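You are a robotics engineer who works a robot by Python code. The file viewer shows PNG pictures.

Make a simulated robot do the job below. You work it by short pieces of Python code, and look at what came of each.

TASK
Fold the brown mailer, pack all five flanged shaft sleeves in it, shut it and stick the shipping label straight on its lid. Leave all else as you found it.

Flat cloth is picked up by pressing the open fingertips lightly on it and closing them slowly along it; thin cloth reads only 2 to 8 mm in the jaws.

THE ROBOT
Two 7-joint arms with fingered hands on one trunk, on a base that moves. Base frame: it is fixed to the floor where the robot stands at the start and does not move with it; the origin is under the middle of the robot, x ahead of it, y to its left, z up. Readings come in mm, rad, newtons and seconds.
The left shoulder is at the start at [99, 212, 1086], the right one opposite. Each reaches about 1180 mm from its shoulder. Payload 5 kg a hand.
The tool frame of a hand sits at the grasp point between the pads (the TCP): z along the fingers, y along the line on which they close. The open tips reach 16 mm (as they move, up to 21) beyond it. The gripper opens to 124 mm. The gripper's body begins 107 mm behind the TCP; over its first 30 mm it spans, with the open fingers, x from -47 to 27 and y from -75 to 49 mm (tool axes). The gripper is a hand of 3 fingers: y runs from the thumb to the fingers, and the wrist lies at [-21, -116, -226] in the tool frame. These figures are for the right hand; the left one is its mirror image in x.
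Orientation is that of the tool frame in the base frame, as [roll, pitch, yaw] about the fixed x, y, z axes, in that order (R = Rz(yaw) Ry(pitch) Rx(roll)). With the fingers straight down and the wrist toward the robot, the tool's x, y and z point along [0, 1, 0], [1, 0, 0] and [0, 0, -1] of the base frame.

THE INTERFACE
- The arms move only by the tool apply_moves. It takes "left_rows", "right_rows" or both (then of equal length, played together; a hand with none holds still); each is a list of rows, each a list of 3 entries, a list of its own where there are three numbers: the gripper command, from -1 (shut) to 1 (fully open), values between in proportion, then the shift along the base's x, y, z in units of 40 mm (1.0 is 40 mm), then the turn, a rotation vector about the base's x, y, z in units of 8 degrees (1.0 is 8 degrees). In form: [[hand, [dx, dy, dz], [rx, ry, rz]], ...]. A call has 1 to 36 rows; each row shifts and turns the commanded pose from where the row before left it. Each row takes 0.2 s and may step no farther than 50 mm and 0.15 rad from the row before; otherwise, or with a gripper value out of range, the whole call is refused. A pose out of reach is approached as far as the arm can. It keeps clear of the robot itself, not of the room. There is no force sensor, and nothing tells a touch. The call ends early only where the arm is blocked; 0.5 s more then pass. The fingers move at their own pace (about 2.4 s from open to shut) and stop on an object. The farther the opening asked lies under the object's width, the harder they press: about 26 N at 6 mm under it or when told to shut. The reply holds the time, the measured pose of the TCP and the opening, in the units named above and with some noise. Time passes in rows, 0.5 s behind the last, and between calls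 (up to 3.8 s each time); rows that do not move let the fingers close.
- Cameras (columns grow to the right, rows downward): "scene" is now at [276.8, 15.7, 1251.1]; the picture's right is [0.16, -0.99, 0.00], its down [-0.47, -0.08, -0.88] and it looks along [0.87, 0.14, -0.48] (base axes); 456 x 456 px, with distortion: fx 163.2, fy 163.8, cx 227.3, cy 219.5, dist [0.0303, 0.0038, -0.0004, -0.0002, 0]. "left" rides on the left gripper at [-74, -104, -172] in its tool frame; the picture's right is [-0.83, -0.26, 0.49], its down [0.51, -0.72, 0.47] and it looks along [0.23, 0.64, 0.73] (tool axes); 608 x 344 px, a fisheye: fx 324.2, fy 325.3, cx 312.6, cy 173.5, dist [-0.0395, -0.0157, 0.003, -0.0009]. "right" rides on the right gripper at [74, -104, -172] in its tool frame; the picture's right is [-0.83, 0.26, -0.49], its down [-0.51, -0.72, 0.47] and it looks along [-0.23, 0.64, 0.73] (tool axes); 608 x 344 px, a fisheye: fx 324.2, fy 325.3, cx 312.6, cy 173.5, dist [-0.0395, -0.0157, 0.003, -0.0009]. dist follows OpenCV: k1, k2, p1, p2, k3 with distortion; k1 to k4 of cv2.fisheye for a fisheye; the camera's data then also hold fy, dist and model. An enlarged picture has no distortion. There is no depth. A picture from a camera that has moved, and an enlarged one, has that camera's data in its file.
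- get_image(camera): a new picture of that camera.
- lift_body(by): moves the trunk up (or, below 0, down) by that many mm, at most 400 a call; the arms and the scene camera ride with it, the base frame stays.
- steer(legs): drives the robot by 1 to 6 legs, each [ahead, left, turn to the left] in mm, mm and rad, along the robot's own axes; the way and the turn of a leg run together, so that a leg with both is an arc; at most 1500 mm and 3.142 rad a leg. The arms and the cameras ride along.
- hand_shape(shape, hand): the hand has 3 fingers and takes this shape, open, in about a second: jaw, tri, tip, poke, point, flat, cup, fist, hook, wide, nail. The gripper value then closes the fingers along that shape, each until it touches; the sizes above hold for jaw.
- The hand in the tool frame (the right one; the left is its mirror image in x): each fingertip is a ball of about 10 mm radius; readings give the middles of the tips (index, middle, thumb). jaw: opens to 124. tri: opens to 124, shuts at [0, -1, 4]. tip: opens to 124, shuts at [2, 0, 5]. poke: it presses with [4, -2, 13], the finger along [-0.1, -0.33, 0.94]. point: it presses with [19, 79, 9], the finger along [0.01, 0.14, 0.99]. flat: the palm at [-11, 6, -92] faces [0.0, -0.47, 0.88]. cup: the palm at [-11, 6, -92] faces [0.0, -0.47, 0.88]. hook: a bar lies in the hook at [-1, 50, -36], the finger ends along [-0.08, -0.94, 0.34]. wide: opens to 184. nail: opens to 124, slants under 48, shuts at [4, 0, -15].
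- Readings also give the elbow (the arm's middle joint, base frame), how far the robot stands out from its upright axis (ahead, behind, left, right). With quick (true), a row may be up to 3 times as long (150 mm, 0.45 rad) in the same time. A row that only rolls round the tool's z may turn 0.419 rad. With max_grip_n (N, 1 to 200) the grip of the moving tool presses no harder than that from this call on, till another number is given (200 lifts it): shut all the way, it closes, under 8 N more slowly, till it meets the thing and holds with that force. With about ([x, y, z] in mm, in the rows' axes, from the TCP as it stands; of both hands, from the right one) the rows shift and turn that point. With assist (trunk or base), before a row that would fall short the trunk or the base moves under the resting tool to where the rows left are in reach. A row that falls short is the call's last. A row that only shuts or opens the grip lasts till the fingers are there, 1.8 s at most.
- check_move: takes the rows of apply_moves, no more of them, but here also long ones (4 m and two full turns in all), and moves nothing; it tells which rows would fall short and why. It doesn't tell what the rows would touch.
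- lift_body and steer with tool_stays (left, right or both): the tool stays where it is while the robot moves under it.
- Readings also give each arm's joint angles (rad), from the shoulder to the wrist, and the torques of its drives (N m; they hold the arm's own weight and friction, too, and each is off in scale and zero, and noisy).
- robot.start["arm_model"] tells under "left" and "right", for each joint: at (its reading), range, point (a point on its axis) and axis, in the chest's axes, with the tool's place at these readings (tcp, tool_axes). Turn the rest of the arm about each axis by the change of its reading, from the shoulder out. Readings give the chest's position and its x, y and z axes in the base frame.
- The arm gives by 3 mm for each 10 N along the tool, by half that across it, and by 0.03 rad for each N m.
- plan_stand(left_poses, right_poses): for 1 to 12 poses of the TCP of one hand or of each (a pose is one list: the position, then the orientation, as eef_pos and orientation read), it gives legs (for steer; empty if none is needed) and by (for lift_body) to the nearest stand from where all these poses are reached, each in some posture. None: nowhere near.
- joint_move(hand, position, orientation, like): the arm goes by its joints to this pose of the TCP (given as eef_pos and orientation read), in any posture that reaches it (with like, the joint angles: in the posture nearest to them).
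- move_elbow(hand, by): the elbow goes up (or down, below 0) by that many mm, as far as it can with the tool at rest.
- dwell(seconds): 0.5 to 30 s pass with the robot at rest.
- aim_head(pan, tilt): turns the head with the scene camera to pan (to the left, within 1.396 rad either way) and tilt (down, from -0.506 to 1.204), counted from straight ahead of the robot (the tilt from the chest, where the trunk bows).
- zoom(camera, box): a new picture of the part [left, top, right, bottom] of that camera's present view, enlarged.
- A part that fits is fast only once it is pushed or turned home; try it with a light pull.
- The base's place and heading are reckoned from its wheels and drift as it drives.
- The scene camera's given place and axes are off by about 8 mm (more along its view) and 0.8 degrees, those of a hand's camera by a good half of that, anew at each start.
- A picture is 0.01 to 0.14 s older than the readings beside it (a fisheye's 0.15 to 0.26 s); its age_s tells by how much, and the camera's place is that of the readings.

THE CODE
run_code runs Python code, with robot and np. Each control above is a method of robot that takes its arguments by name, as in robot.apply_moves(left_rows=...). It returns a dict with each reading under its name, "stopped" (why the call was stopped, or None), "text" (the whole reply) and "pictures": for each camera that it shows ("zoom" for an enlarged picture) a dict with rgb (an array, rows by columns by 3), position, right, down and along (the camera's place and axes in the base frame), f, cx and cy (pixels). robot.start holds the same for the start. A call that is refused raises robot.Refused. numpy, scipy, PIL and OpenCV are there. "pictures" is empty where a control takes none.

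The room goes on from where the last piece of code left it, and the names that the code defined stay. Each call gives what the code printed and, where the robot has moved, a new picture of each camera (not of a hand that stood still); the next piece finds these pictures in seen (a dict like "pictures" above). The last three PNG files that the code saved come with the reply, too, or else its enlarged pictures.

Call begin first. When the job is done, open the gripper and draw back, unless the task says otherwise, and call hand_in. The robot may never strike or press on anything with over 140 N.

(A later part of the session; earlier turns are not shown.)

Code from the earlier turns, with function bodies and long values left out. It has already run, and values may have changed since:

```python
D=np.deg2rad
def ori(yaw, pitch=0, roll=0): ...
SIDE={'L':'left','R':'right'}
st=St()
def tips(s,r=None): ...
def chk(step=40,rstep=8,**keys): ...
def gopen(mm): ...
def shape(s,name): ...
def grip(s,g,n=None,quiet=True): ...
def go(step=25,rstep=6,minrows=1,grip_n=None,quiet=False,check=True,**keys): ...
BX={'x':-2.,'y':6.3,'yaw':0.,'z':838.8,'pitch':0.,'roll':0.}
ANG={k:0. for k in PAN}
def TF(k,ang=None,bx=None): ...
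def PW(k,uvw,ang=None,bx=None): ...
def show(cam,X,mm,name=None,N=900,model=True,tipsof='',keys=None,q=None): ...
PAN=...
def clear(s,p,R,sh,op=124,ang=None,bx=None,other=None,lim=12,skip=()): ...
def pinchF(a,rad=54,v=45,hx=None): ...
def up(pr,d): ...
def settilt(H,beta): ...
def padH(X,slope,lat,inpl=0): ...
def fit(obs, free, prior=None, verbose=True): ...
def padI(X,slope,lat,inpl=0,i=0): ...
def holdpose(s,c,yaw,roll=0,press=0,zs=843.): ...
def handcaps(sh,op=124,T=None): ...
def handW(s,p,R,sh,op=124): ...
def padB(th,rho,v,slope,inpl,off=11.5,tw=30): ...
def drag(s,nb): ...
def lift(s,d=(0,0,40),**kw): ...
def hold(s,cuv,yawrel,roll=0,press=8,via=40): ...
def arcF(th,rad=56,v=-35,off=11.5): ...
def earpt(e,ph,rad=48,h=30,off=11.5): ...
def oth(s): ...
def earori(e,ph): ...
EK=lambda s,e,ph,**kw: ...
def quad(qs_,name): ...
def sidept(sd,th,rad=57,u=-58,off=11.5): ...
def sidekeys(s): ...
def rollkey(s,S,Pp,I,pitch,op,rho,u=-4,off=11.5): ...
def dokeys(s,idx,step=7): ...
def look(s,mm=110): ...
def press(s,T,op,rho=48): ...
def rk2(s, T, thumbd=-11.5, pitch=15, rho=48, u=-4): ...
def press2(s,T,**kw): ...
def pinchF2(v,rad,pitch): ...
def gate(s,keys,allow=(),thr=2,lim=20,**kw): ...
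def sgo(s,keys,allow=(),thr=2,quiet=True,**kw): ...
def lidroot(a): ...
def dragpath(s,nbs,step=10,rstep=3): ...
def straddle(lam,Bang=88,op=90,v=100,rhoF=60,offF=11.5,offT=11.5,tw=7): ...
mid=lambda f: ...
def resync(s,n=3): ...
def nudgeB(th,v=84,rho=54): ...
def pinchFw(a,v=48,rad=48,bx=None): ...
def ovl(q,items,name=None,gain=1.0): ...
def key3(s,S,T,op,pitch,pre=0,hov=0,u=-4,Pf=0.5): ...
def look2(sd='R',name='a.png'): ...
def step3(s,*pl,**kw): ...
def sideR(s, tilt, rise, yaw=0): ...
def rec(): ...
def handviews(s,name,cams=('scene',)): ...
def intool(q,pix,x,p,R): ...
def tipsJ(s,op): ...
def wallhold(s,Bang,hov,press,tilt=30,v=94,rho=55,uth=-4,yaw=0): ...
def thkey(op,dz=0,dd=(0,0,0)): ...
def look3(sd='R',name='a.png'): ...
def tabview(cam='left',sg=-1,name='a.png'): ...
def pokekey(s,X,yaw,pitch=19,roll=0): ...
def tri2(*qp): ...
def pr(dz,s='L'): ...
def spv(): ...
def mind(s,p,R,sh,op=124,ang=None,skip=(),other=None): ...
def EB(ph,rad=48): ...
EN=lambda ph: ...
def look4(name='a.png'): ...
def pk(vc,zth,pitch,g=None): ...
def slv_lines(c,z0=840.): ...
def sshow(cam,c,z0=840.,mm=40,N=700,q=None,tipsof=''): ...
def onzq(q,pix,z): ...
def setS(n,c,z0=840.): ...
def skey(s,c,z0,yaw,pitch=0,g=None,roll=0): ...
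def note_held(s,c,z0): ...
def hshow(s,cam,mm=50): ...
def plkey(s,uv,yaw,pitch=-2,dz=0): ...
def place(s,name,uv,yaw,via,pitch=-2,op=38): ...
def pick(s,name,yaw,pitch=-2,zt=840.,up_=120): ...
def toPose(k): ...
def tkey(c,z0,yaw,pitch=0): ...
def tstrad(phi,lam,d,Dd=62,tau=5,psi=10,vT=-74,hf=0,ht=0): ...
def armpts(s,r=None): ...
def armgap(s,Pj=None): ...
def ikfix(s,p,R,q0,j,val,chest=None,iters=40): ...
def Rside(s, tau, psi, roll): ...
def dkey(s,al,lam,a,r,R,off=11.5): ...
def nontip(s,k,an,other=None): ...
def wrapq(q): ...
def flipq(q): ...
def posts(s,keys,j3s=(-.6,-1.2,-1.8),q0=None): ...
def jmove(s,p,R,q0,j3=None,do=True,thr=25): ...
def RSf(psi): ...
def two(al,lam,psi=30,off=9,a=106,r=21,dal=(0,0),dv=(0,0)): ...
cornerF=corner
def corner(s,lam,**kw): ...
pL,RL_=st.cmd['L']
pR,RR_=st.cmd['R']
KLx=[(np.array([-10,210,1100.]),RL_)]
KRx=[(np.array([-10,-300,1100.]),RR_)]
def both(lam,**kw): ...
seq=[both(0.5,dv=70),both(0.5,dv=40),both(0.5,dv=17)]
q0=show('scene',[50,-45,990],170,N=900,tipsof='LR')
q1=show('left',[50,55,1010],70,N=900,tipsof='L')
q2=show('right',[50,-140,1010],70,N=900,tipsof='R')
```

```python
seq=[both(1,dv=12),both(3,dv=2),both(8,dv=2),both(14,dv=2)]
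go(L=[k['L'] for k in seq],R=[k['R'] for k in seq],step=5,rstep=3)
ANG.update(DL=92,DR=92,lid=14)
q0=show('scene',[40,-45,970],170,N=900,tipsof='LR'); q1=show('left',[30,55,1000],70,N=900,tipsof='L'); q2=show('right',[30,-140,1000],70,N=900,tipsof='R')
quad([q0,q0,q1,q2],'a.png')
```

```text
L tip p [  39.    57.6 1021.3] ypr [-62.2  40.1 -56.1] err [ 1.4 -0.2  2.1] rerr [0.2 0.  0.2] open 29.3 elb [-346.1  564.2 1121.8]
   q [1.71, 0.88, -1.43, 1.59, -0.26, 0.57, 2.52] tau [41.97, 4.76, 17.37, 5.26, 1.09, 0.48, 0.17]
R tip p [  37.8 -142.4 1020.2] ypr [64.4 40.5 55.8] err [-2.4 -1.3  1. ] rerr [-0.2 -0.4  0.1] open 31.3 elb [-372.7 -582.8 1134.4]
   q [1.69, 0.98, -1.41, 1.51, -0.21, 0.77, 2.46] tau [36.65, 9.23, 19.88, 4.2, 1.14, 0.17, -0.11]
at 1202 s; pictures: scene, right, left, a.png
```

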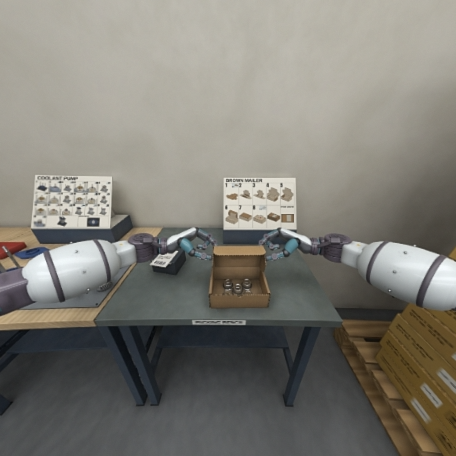

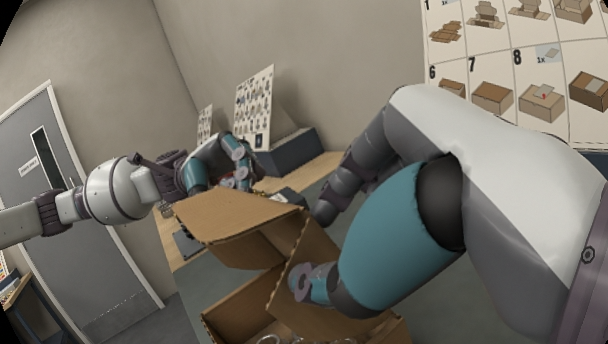

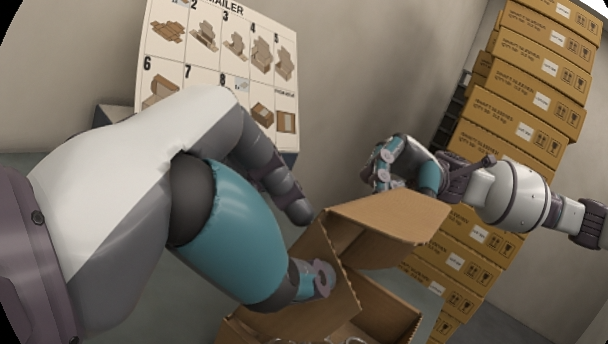

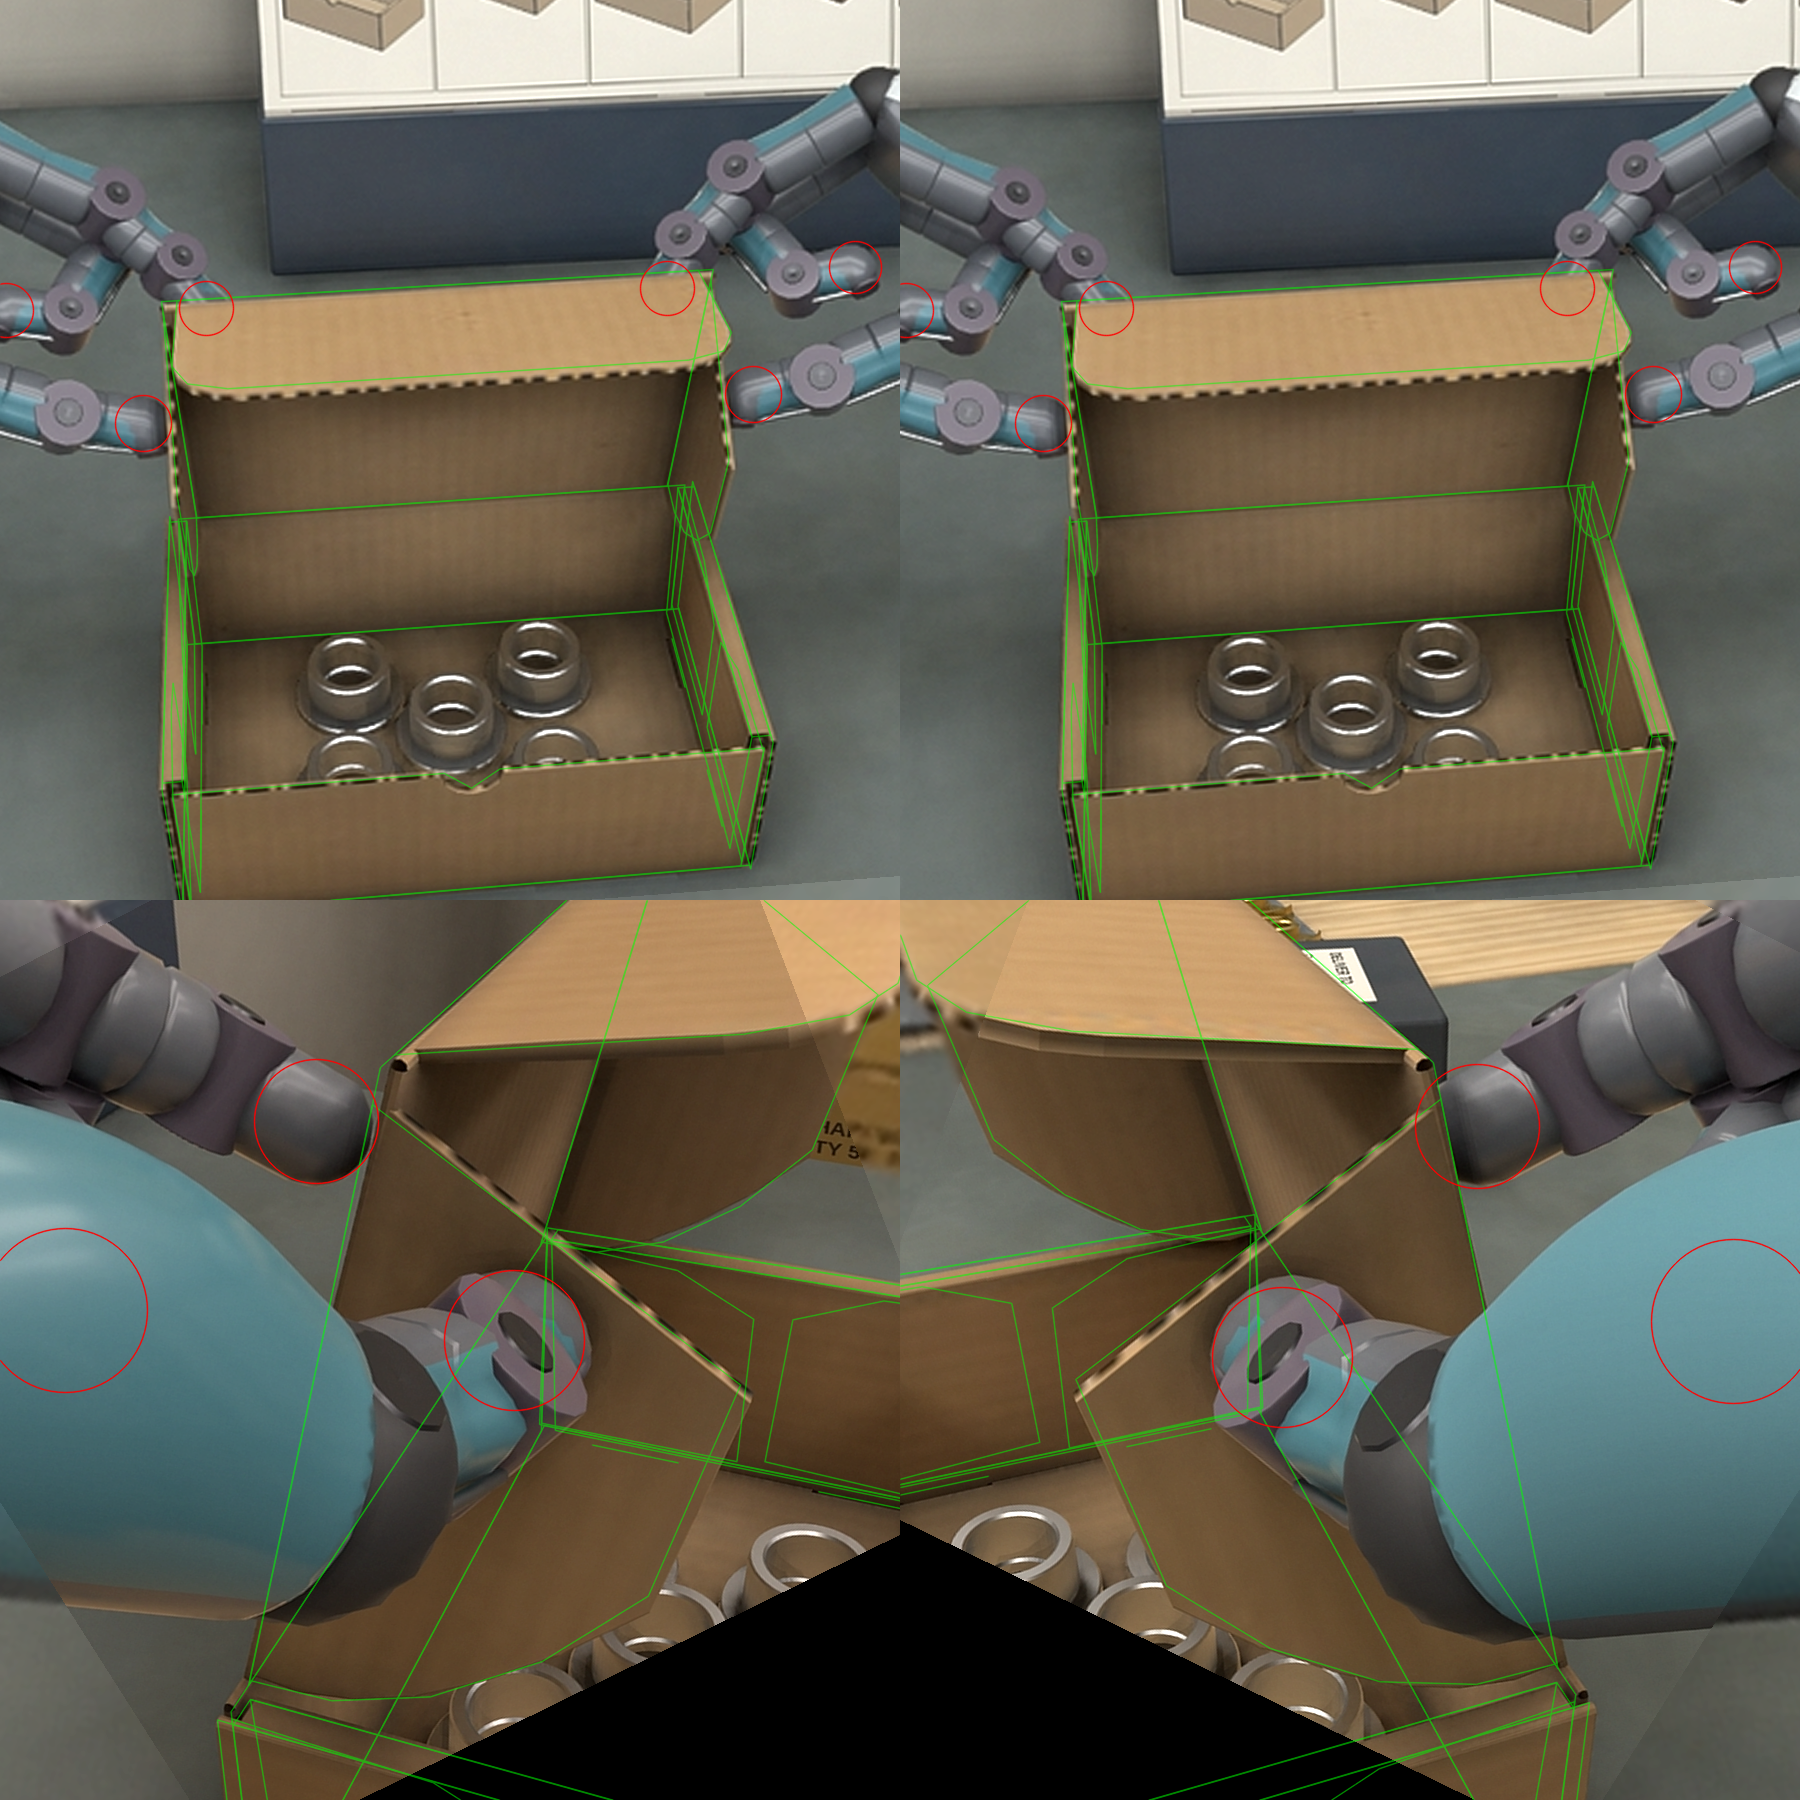

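```python
seq=[both(l,dv=1) for l in (19,24,30)]
go(L=[k['L'] for k in seq],R=[k['R'] for k in seq],step=4,rstep=3)
ANG.update(DL=92,DR=92,lid=30)
q0=show('scene',[30,-45,950],170,N=900,tipsof='LR'); q1=show('left',[20,55,960],90,N=900,tipsof='L'); q2=show('right',[20,-140,960],90,N=900,tipsof='R')
quad([q0,q0,q1,q2],'a.png')
```

```text
L tip p [  11.4   57.7 1007.6] ypr [-69.7  49.9 -41.5] err [1.3 1.2 1.8] rerr [0.1 0.  0.2] open 29.3 elb [-371.6  576.8 1082.1]
   q [1.54, 0.91, -1.26, 1.68, -0.26, 0.52, 2.21] tau [38.3, 8.78, 16.81, 6.63, 0.98, 0.63, 0.26]
R tip p [  12.6 -141.9 1006.7] ypr [71.3 49.7 41.4] err [-0.  -1.4  0.9] rerr [-0.3 -0.   0. ] open 31.2 elb [-404.  -597.3 1102.6]
   q [1.54, 1.02, -1.27, 1.61, -0.18, 0.72, 2.14] tau [33.64, 11.55, 18.15, 5.98, 1.05, 0.63, -0.11]
at 1205 s; pictures: scene, right, left, a.png
```

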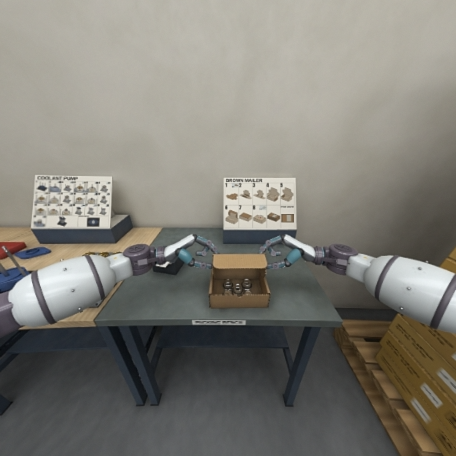

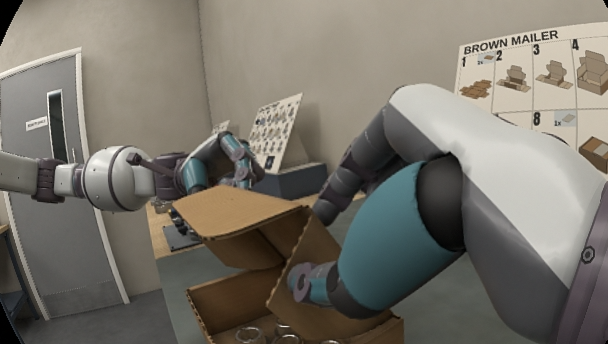

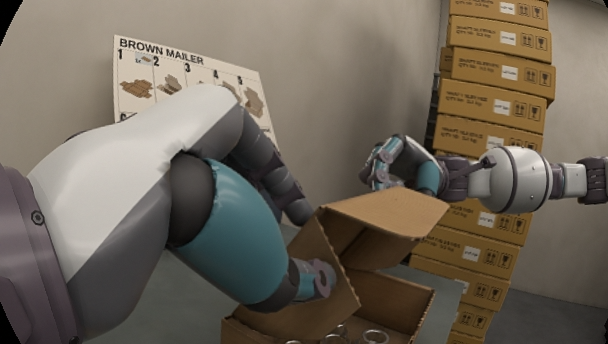

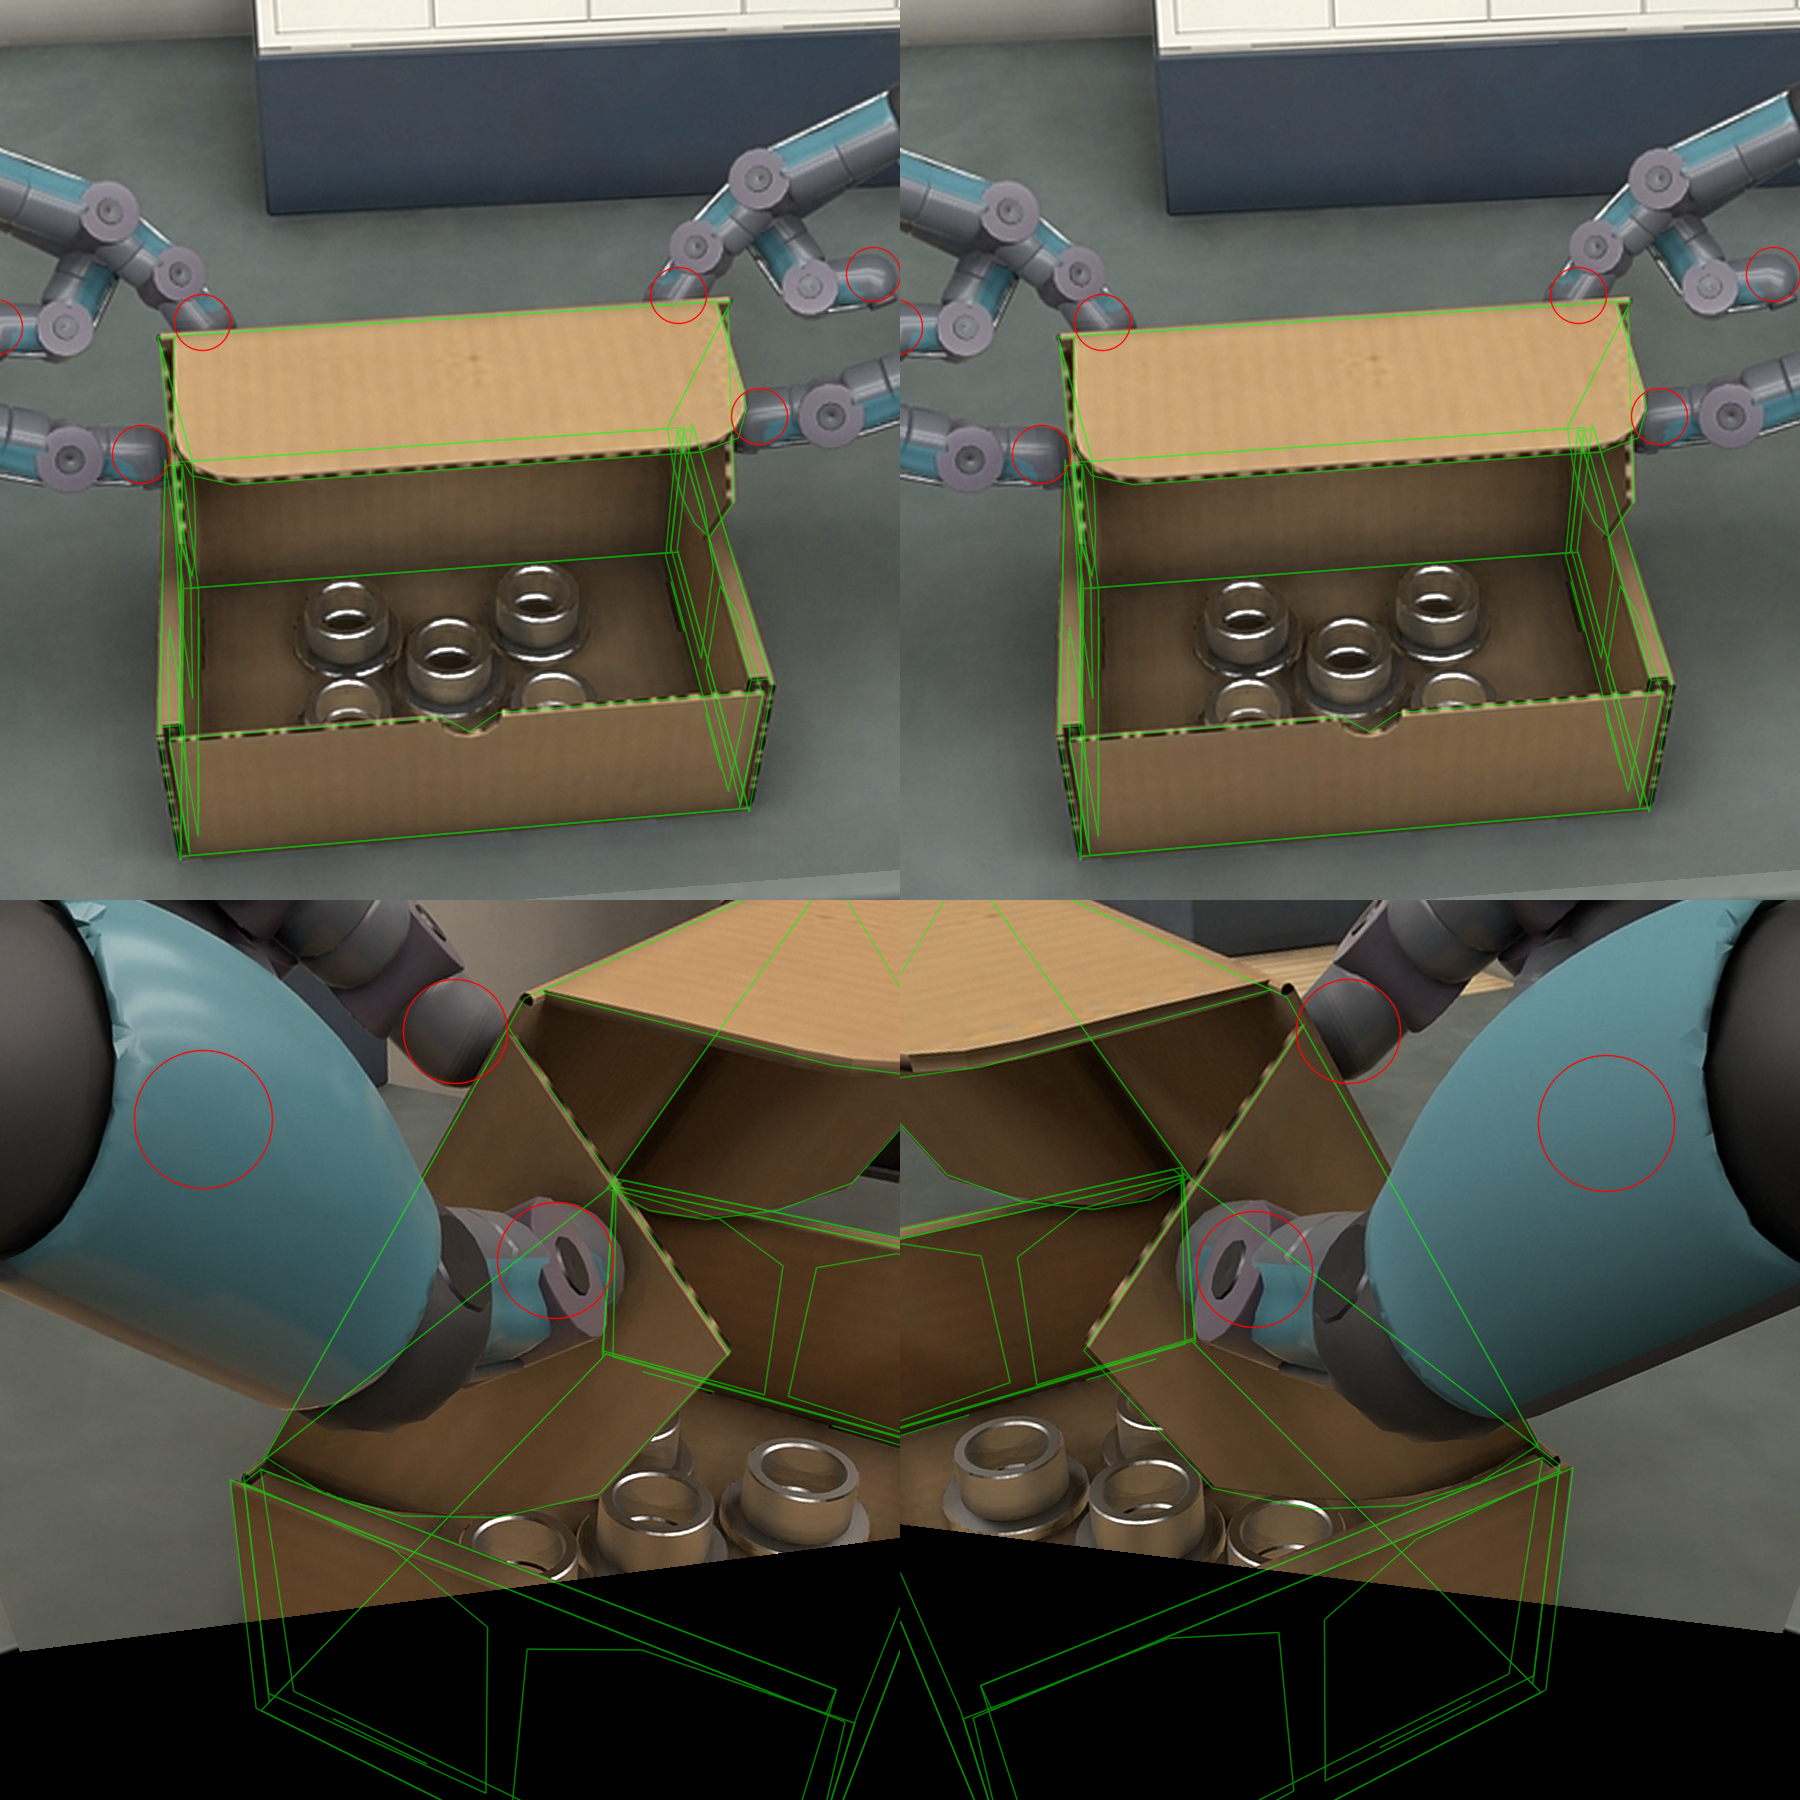

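```python
seq=[both(l,dv=d) for l,d in ((36,1),(42,2),(49,2),(56,3))]
chk(step=10,rstep=4,L=[k['L'] for k in seq],R=[k['R'] for k in seq])
go(L=[k['L'] for k in seq],R=[k['R'] for k in seq],step=5,rstep=3); print(armgap('L'),armgap('R'))
ANG.update(DL=90,DR=90,lid=56)
q0=show('scene',[10,-45,930],170,N=900,tipsof='LR'); q1=show('left',[-20,55,940],90,N=900,tipsof='L'); q2=show('right',[-20,-140,940],90,N=900,tipsof='R')
quad([q0,q0,q1,q2],'a.png')
```

```text
every row is in reach
left fingertips at the last pose, as now bent (base frame): [[775.0, 27.0, 988.0], [755.0, 94.0, 992.0], [752.0, 45.0, 947.0]]
right fingertips at the last pose, as now bent (base frame): [[817.0, -138.0, 988.0], [832.0, -206.0, 992.0], [805.0, -166.0, 947.0]]
L tip p [-22.3  58.6 970.4] ypr [-74.   58.8 -16.7] err [1.4 0.6 0.8] rerr [-0.2  0.1  0.3] open 28.1 elb [-422.   570.3 1006.2]
   q [1.23, 0.9, -0.99, 1.75, -0.27, 0.57, 1.67] tau [36.2, 12.49, 14.82, 9.06, 1.07, 0.79, 0.37]
R tip p [ -23.1 -144.5  970.6] ypr [75.8 58.6 16.6] err [-2.  -1.5  1. ] rerr [-0.   0.1  0. ] open 29.5 elb [-446.1 -601.  1051.1]
   q [1.27, 1.03, -1.04, 1.67, -0.11, 0.76, 1.57] tau [31.78, 18.04, 16.66, 7.37, 0.78, 0.66, 0.03]
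(75, 'table') (86, 'table')
at 1208 s; pictures: scene, right, left, a.png
```

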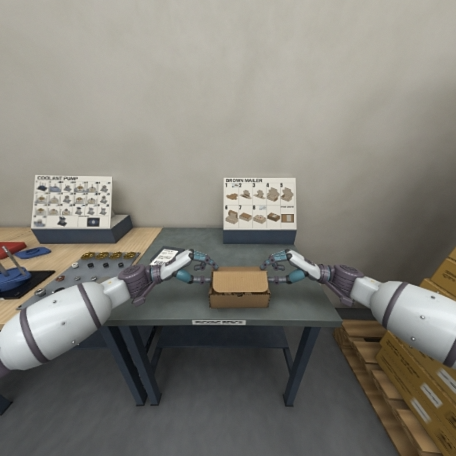

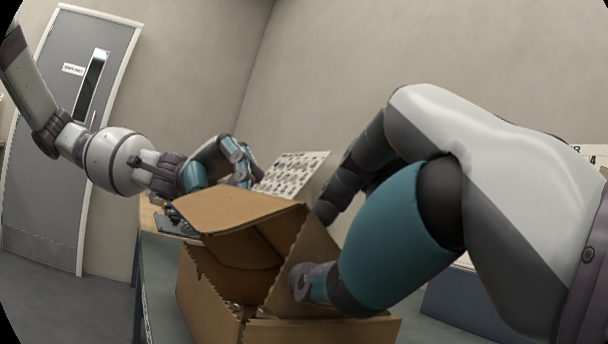

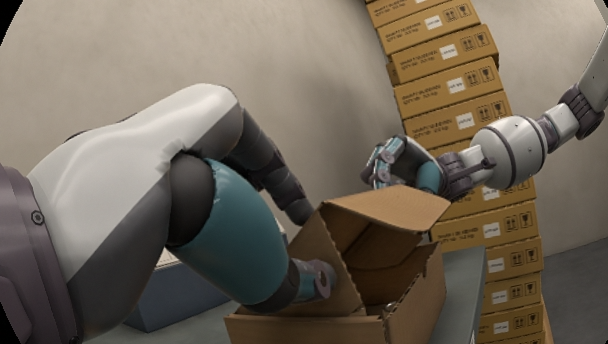

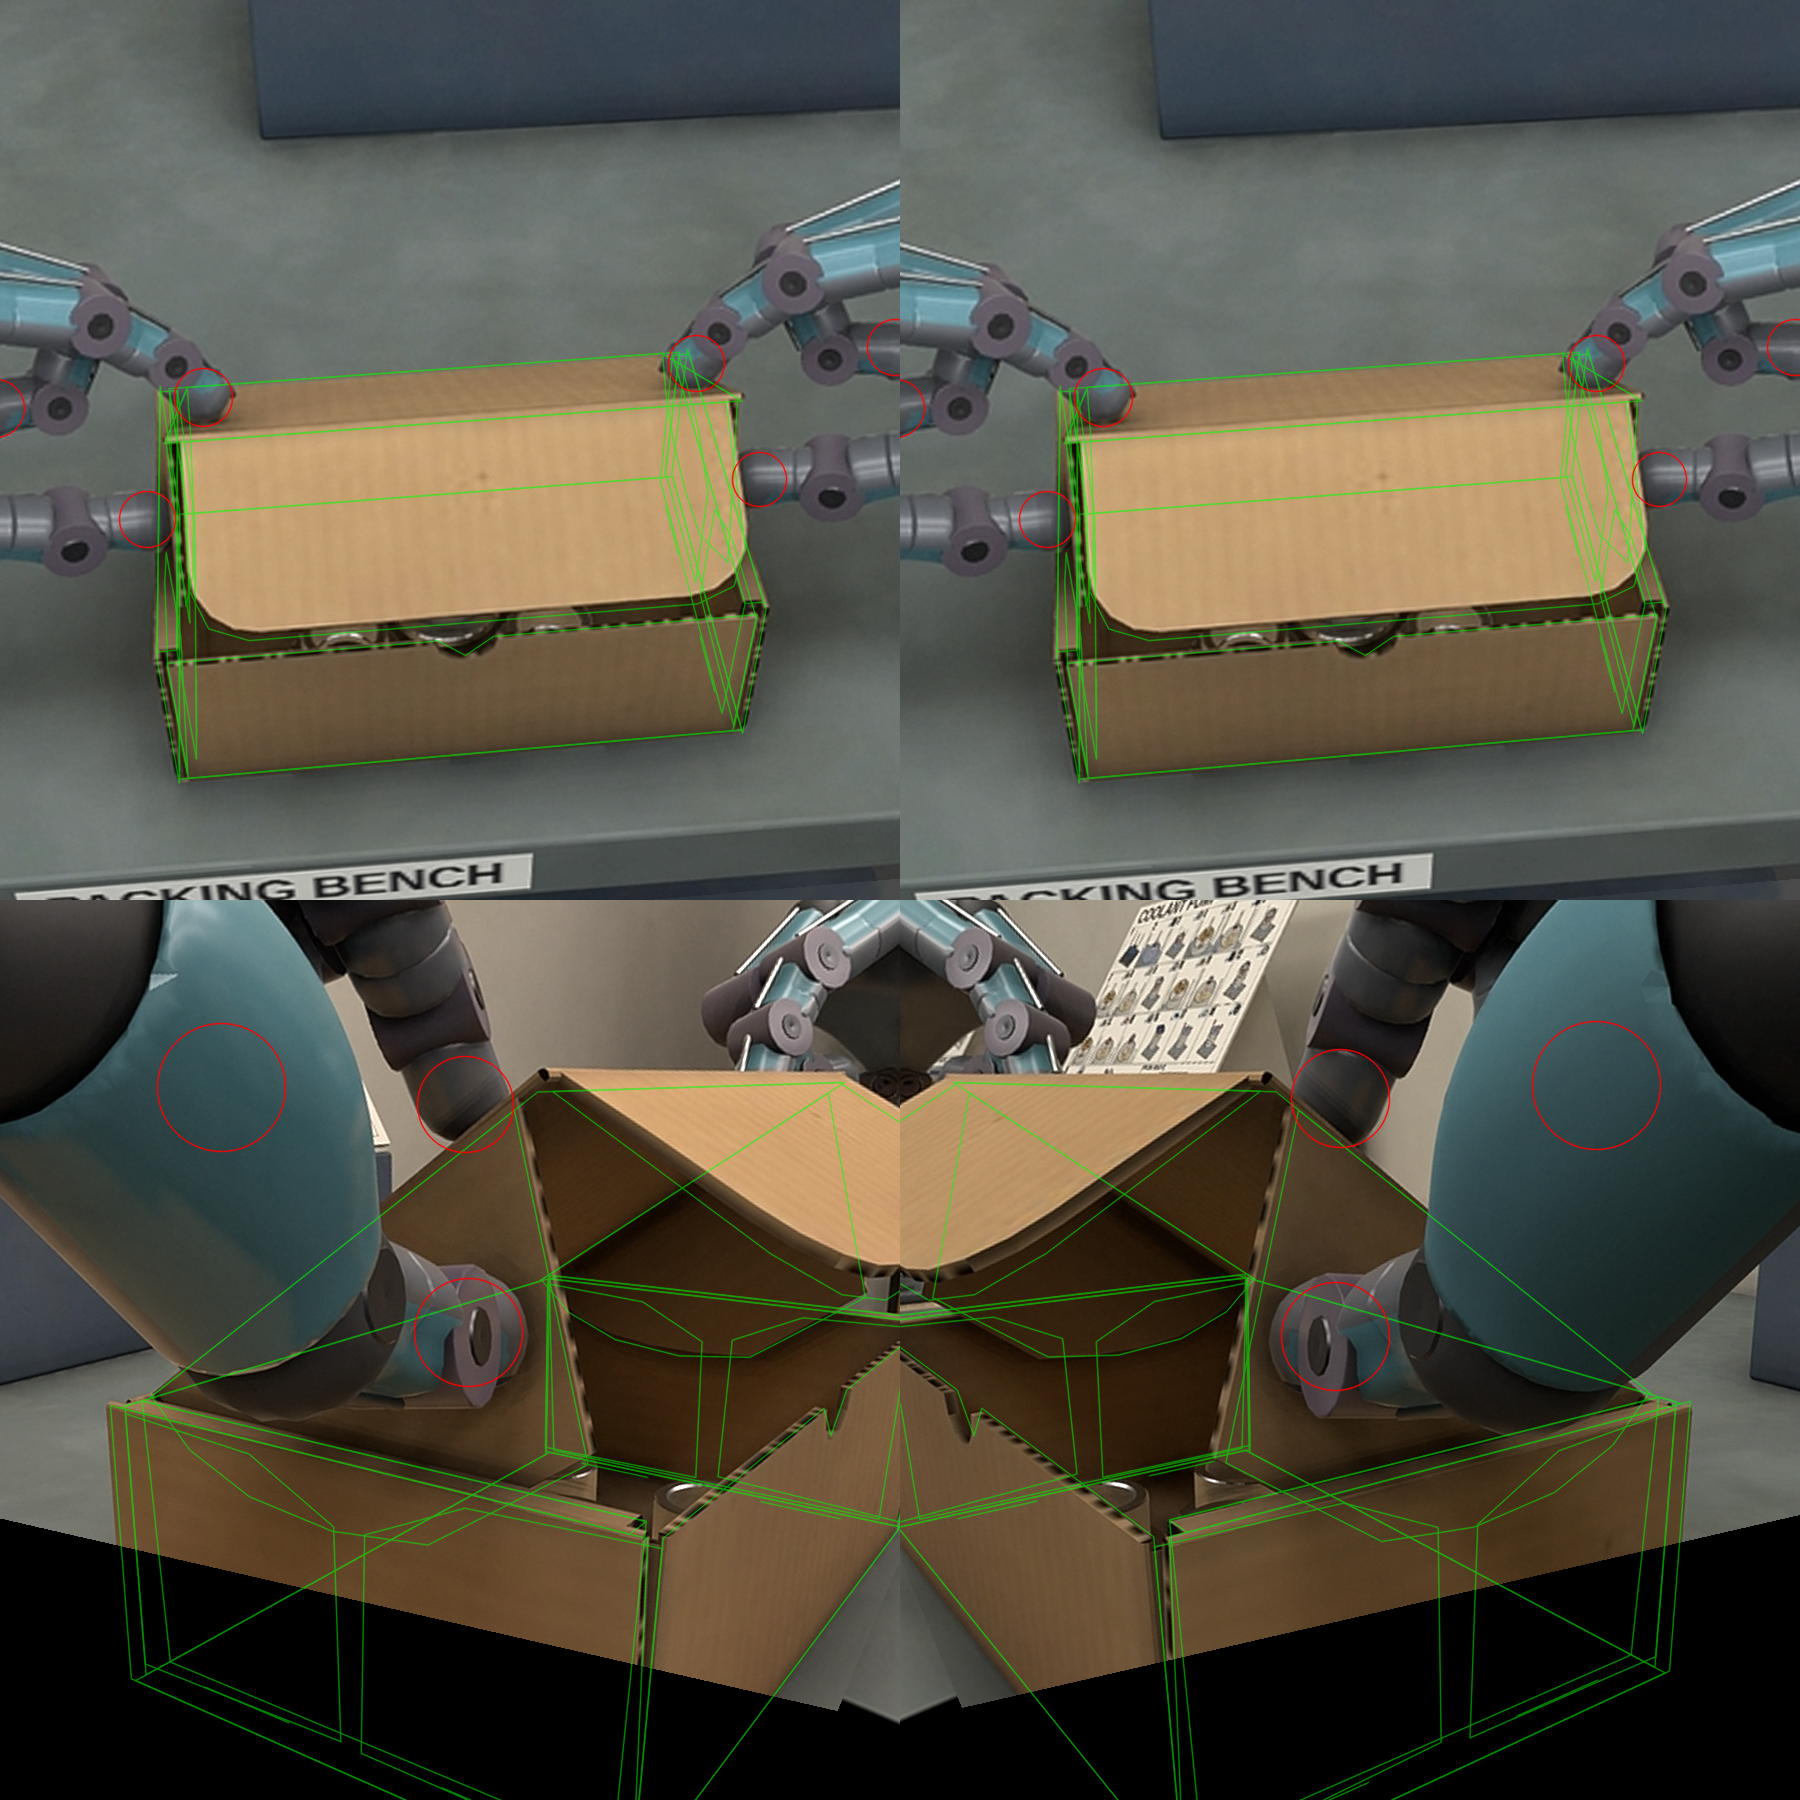

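```python
kL=corner('L',56,dv=7)[0]; kR=corner('R',56,dv=7)[0]
go(L=[kL],R=[kR],step=2,quiet=True)
ANG.update(lid=55,DL=88,DR=88)
nl=-TF('lid')[0][:,2]
K=[(kR[0]+nl*6+[0,-4,0],kR[1]),(kR[0]+nl*8+[0,-50,5],kR[1]),(np.array([-70,-260,1070.]),kR[1])]
sgo('R',K,allow=('lid','DR'),step=15,quiet=False)
grip('R',1); shape('R','poke'); st.last=robot.dwell(seconds=1); print(st.last['right_fingertips'])
def tkey(phi,lam,r,v,R,off=10):
    an=dict(ANG,lid=lam,T=phi); X=PW('T',(276.2+r,v,-off),an); return (X-R@np.array([3.5,2.,4.5]),R),an
for yaw,pit,rol in ((90,19,-45),(90,19,-60),(70,25,-50),(45,45,-35),(0,55,0),(20,55,-15)):
    R=ori(yaw+BX['yaw'],pit,rol); ks=[tkey(66,55,55,30,R,22),tkey(66,55,55,30,R),tkey(85,55,55,30,R),tkey(104,57,54,30,R),tkey(104,61,52,30,R),tkey(101,67,40,30,R)]
    nT=-TF('T',ks[3][1])[0][:,2]
    print((yaw,pit,rol),'push in tool',np.round(-R.T@nT,2),' '.join('%.0f:%s/%s'%nontip('R',*k) for k in ks),clear('R',*ks[3][0],'poke',0,ks[3][1],other=oth('L'),lim=40,skip=tuple(PAN)))
    posts('R',[ks[0][0],ks[4][0]],j3s=(-1.3,),q0=[1.6,.9,-1.3,1.8,1.75,-1.2,-.85])
q0=show('scene',[10,-45,930],170,N=900,tipsof='L'); q1=show('left',[-20,55,940],90,N=900,tipsof='L')
quad([q0,q1],'a.png')
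```

```text
R 19 close: lid/ix2:3@0 DR/ix2:4@0 T/ix2:13@0
R tip p [ -72.2 -260.5 1072.2] ypr [75.6 58.5 16.6] err [-2.2 -0.5  2.2] rerr [-0.1  0.  -0.1] open 30.8 elb [-525.  -659.9 1135.8]
   q [1.28, 1.3, -0.95, 1.76, -0.01, 0.89, 1.66] tau [26.01, 23.99, 19.06, 3.84, 1.35, 0.55, 0.11]
[[4.4, 1.8, 4.4], [-12.8, -3.8, -55.9], [7.4, -4.3, -49.5]]
(90, 19, -45) push in tool [-0.4 -0.3  0.8] 33:T/th1 21:T/th1 23:T/th1 21:T/th1 20:T/th1 19:T/th1 
  R -1.3 [1.6 1.0 2.3| 1.2 -0.5 -0.8] e1116 g234 [1.5 1.0 2.2| 1.3 -0.4 -0.9] e1088 g187
(90, 19, -60) push in tool [-0.2 -0.3  0.9] 30:T/th1 18:T/th1 22:T/th1 22:T/th1 22:T/th1 22:T/th1 
  R -1.3 [1.5 1.1 2.3| 0.7 -0.3 -0.6] e1098 g225 [1.4 1.0 2.2| 0.8 -0.3 -0.7] e1070 g173
(70, 25, -50) push in tool [-0.3 -0.1  0.9] 34:T/ix1 22:T/ix1 24:T/ix1 22:T/ix1 21:T/ix1 20:T/ix1 
  R -1.3 [1.5 1.0 2.4| 0.3 -0.6 0.0] e1088 g234 [1.4 1.0 2.3| 0.3 -0.5 -0.0] e1060 g190
(45, 45, -35) push in tool [-0.3  0.   0.9] 34:T/th1 23:T/th1 24:T/ix1 20:T/ix1 19:T/ix1 19:T/ix1 
  R -1.3 [1.4 1.0 2.4| -0.2 -0.6 0.7] e1061 g220 [1.3 1.0 2.3| -0.3 -0.5 0.8] e1036 g175
(0, 55, 0) push in tool [-0.   0.3  1. ] 37:T/ix1 25:T/ix1 23:T/ix1 17:T/ix1 16:T/ix1 15:T/ix1 
  R -1.3 [1.2 0.7 2.4| -0.7 -1.5 1.3] e930 g190 [1.1 0.7 2.3| -0.8 -1.4 1.4] e918 g171
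(20, 55, -15) push in tool [-0.2  0.2  1. ] 37:T/ix1 25:T/ix1 23:T/ix1 19:T/ix1 17:T/ix1 16:T/ix1 
  R -1.3 [1.2 0.9 2.4| -0.6 -1.1 1.2] e994 g208 [1.2 0.9 2.3| -0.7 -1.0 1.3] e975 g176
at 1220 s; pictures: scene, right, left, a.png
```

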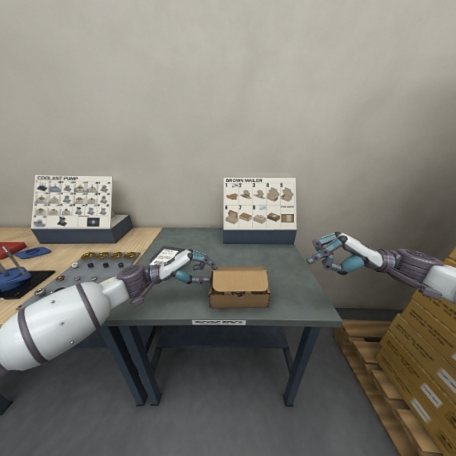

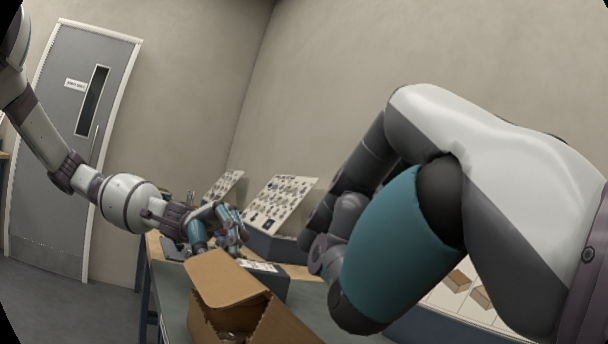

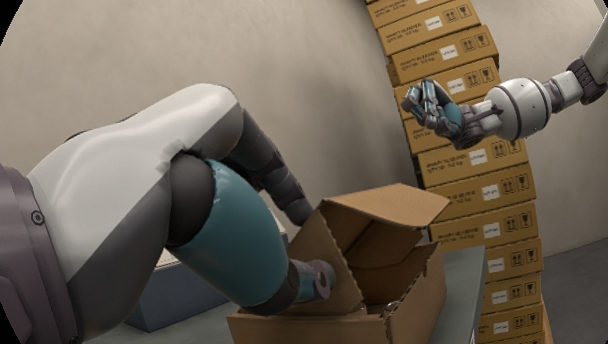

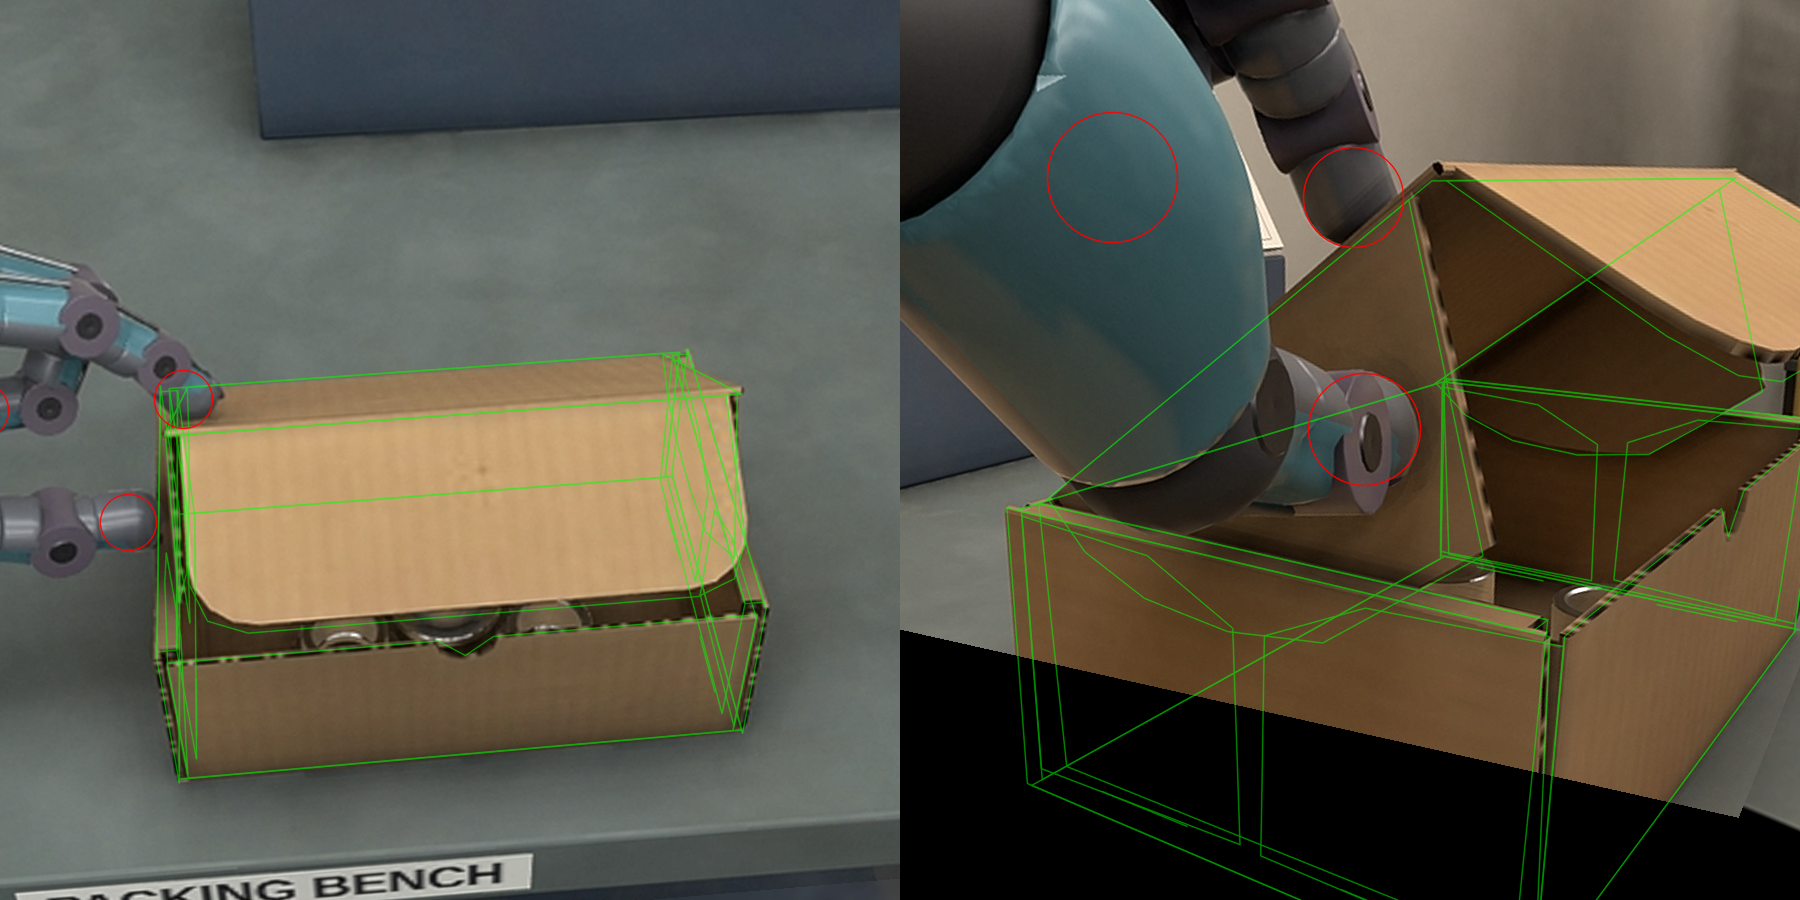

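```python
def lidR(s,lam,gam,tau=15):
    sg=1 if s=='L' else -1; Rl,_=TF('lid',dict(ANG,lid=lam)); n=-Rl[:,2]; inw=-sg*Rl[:,1]
    y=n*np.cos(D(gam))+inw*np.sin(D(gam)); z=inw*np.cos(D(gam))-n*np.sin(D(gam)); z=z*np.cos(D(tau))-Rl[:,0]*np.sin(D(tau))
    return np.c_[np.cross(y,z),y,z]
TI=np.array([-1.2,24.5,5.5])
def lkey(lam,R,a=112,v=84,off=10.5):
    an=dict(ANG,lid=lam); return (PW('lid',(142+a,v,-off),an)-R@TI,R),an
Rk,t=TF('lid'); pc,Rc=st.cmd['L']; print((pc+Rc@TI-t)@Rk,(tips('L')[0]-t)@Rk)
RLF=lidR('L',68,62,5)
for lam in (55,65,75,90):
    k,an=lkey(lam,RLF); print(lam,clear('L',*k,'tip',29,an,lim=25))
KLr=[lkey(55.5,lidR('L',58,38,12),v=88)[0],lkey(55.5,lidR('L',63,50,8),v=86)[0],lkey(55.5,RLF)[0]]
gate('L',KLr,allow=('lid','DL'))
c=chk(step=10,rstep=4,L=KLr+[lkey(l,RLF)[0] for l in (65,75,90)])
if c['text'].startswith('every'):
    go(L=KLr,step=6,rstep=3); print(armgap('L'))
RT=ori(95+BX['yaw'],25,-45)
k,_=tkey(65,55,55,30,RT,off=24)
jmove('R',k[0]+[-40,-60,70],RT,[1.6,1.1,-1.3,2.3,1.3,-.5,-.9],thr=20)
q0=show('scene',[10,-45,930],170,N=900,tipsof='LR'); q1=show('left',[-20,30,940],110,N=900,tipsof='L')
quad([q0,q1],'a.png')
```

```text
[255.   88.7  -8.6] [257.2  91.3  -9.6]
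55 lid/ix2:-1 DL/ix2:5 T/ix2:13
65 lid/ix2:-1 DL/ix2:5 T/ix2:13
75 lid/ix2:-1 DL/ix2:5 T/ix2:13 SL/th2:17 PL/th2:17 eFL/th2:21 IL/th2:22
90 lid/ix2:-1 DL/ix2:5 PL/ix2:8 IL/ix2:8 SL/th2:10 eFL/th2:12 T/ix2:13 F/ix2:21
L 13 close: lid/ix2:-3@0 DL/ix2:-0@0 T/ix2:10@0
every row is in reach
left fingertips at the last pose, as now bent (base frame): [[751.0, 20.0, 928.0], [760.0, 78.0, 963.0], [732.0, 62.0, 908.0]]
L tip p [-15.7  65.1 981.6] ypr [-86.4  27.3 -18.3] err [ 0.3 -0.8  0.5] rerr [-0.2  0.2  0.4] open 31.4 elb [-315.9  538.6 1144.1]
   q [1.79, 0.82, -1.42, 1.56, -0.67, 0.97, 2.17] tau [43.84, 4.29, 15.86, 4.49, 1.2, 0.24, 0.36]
(140, 'label')
qf [ 1.7  1.2 -1.3  2.3  2.1 -0.5 -1.5] 0.0
worst (60, np.float64(0.0), [-70.0, -261.0, 1069.0], [], (209, 'table'))
None
R poke p [-135.8  -77.6 1061.6] ypr [ 95.4  25.1 -45.1] err [0. 0. 0.] rerr [-0.  0. -0.] open 0.0 elb [-467.5 -646.8 1174.8]
   q [1.71, 1.23, -1.29, 2.28, 2.08, -0.46, -1.52] tau [24.8, 8.55, 15.94, 2.43, 0.49, 1.36, 0.14]
at 1229 s; pictures: scene, right, left, a.png
```

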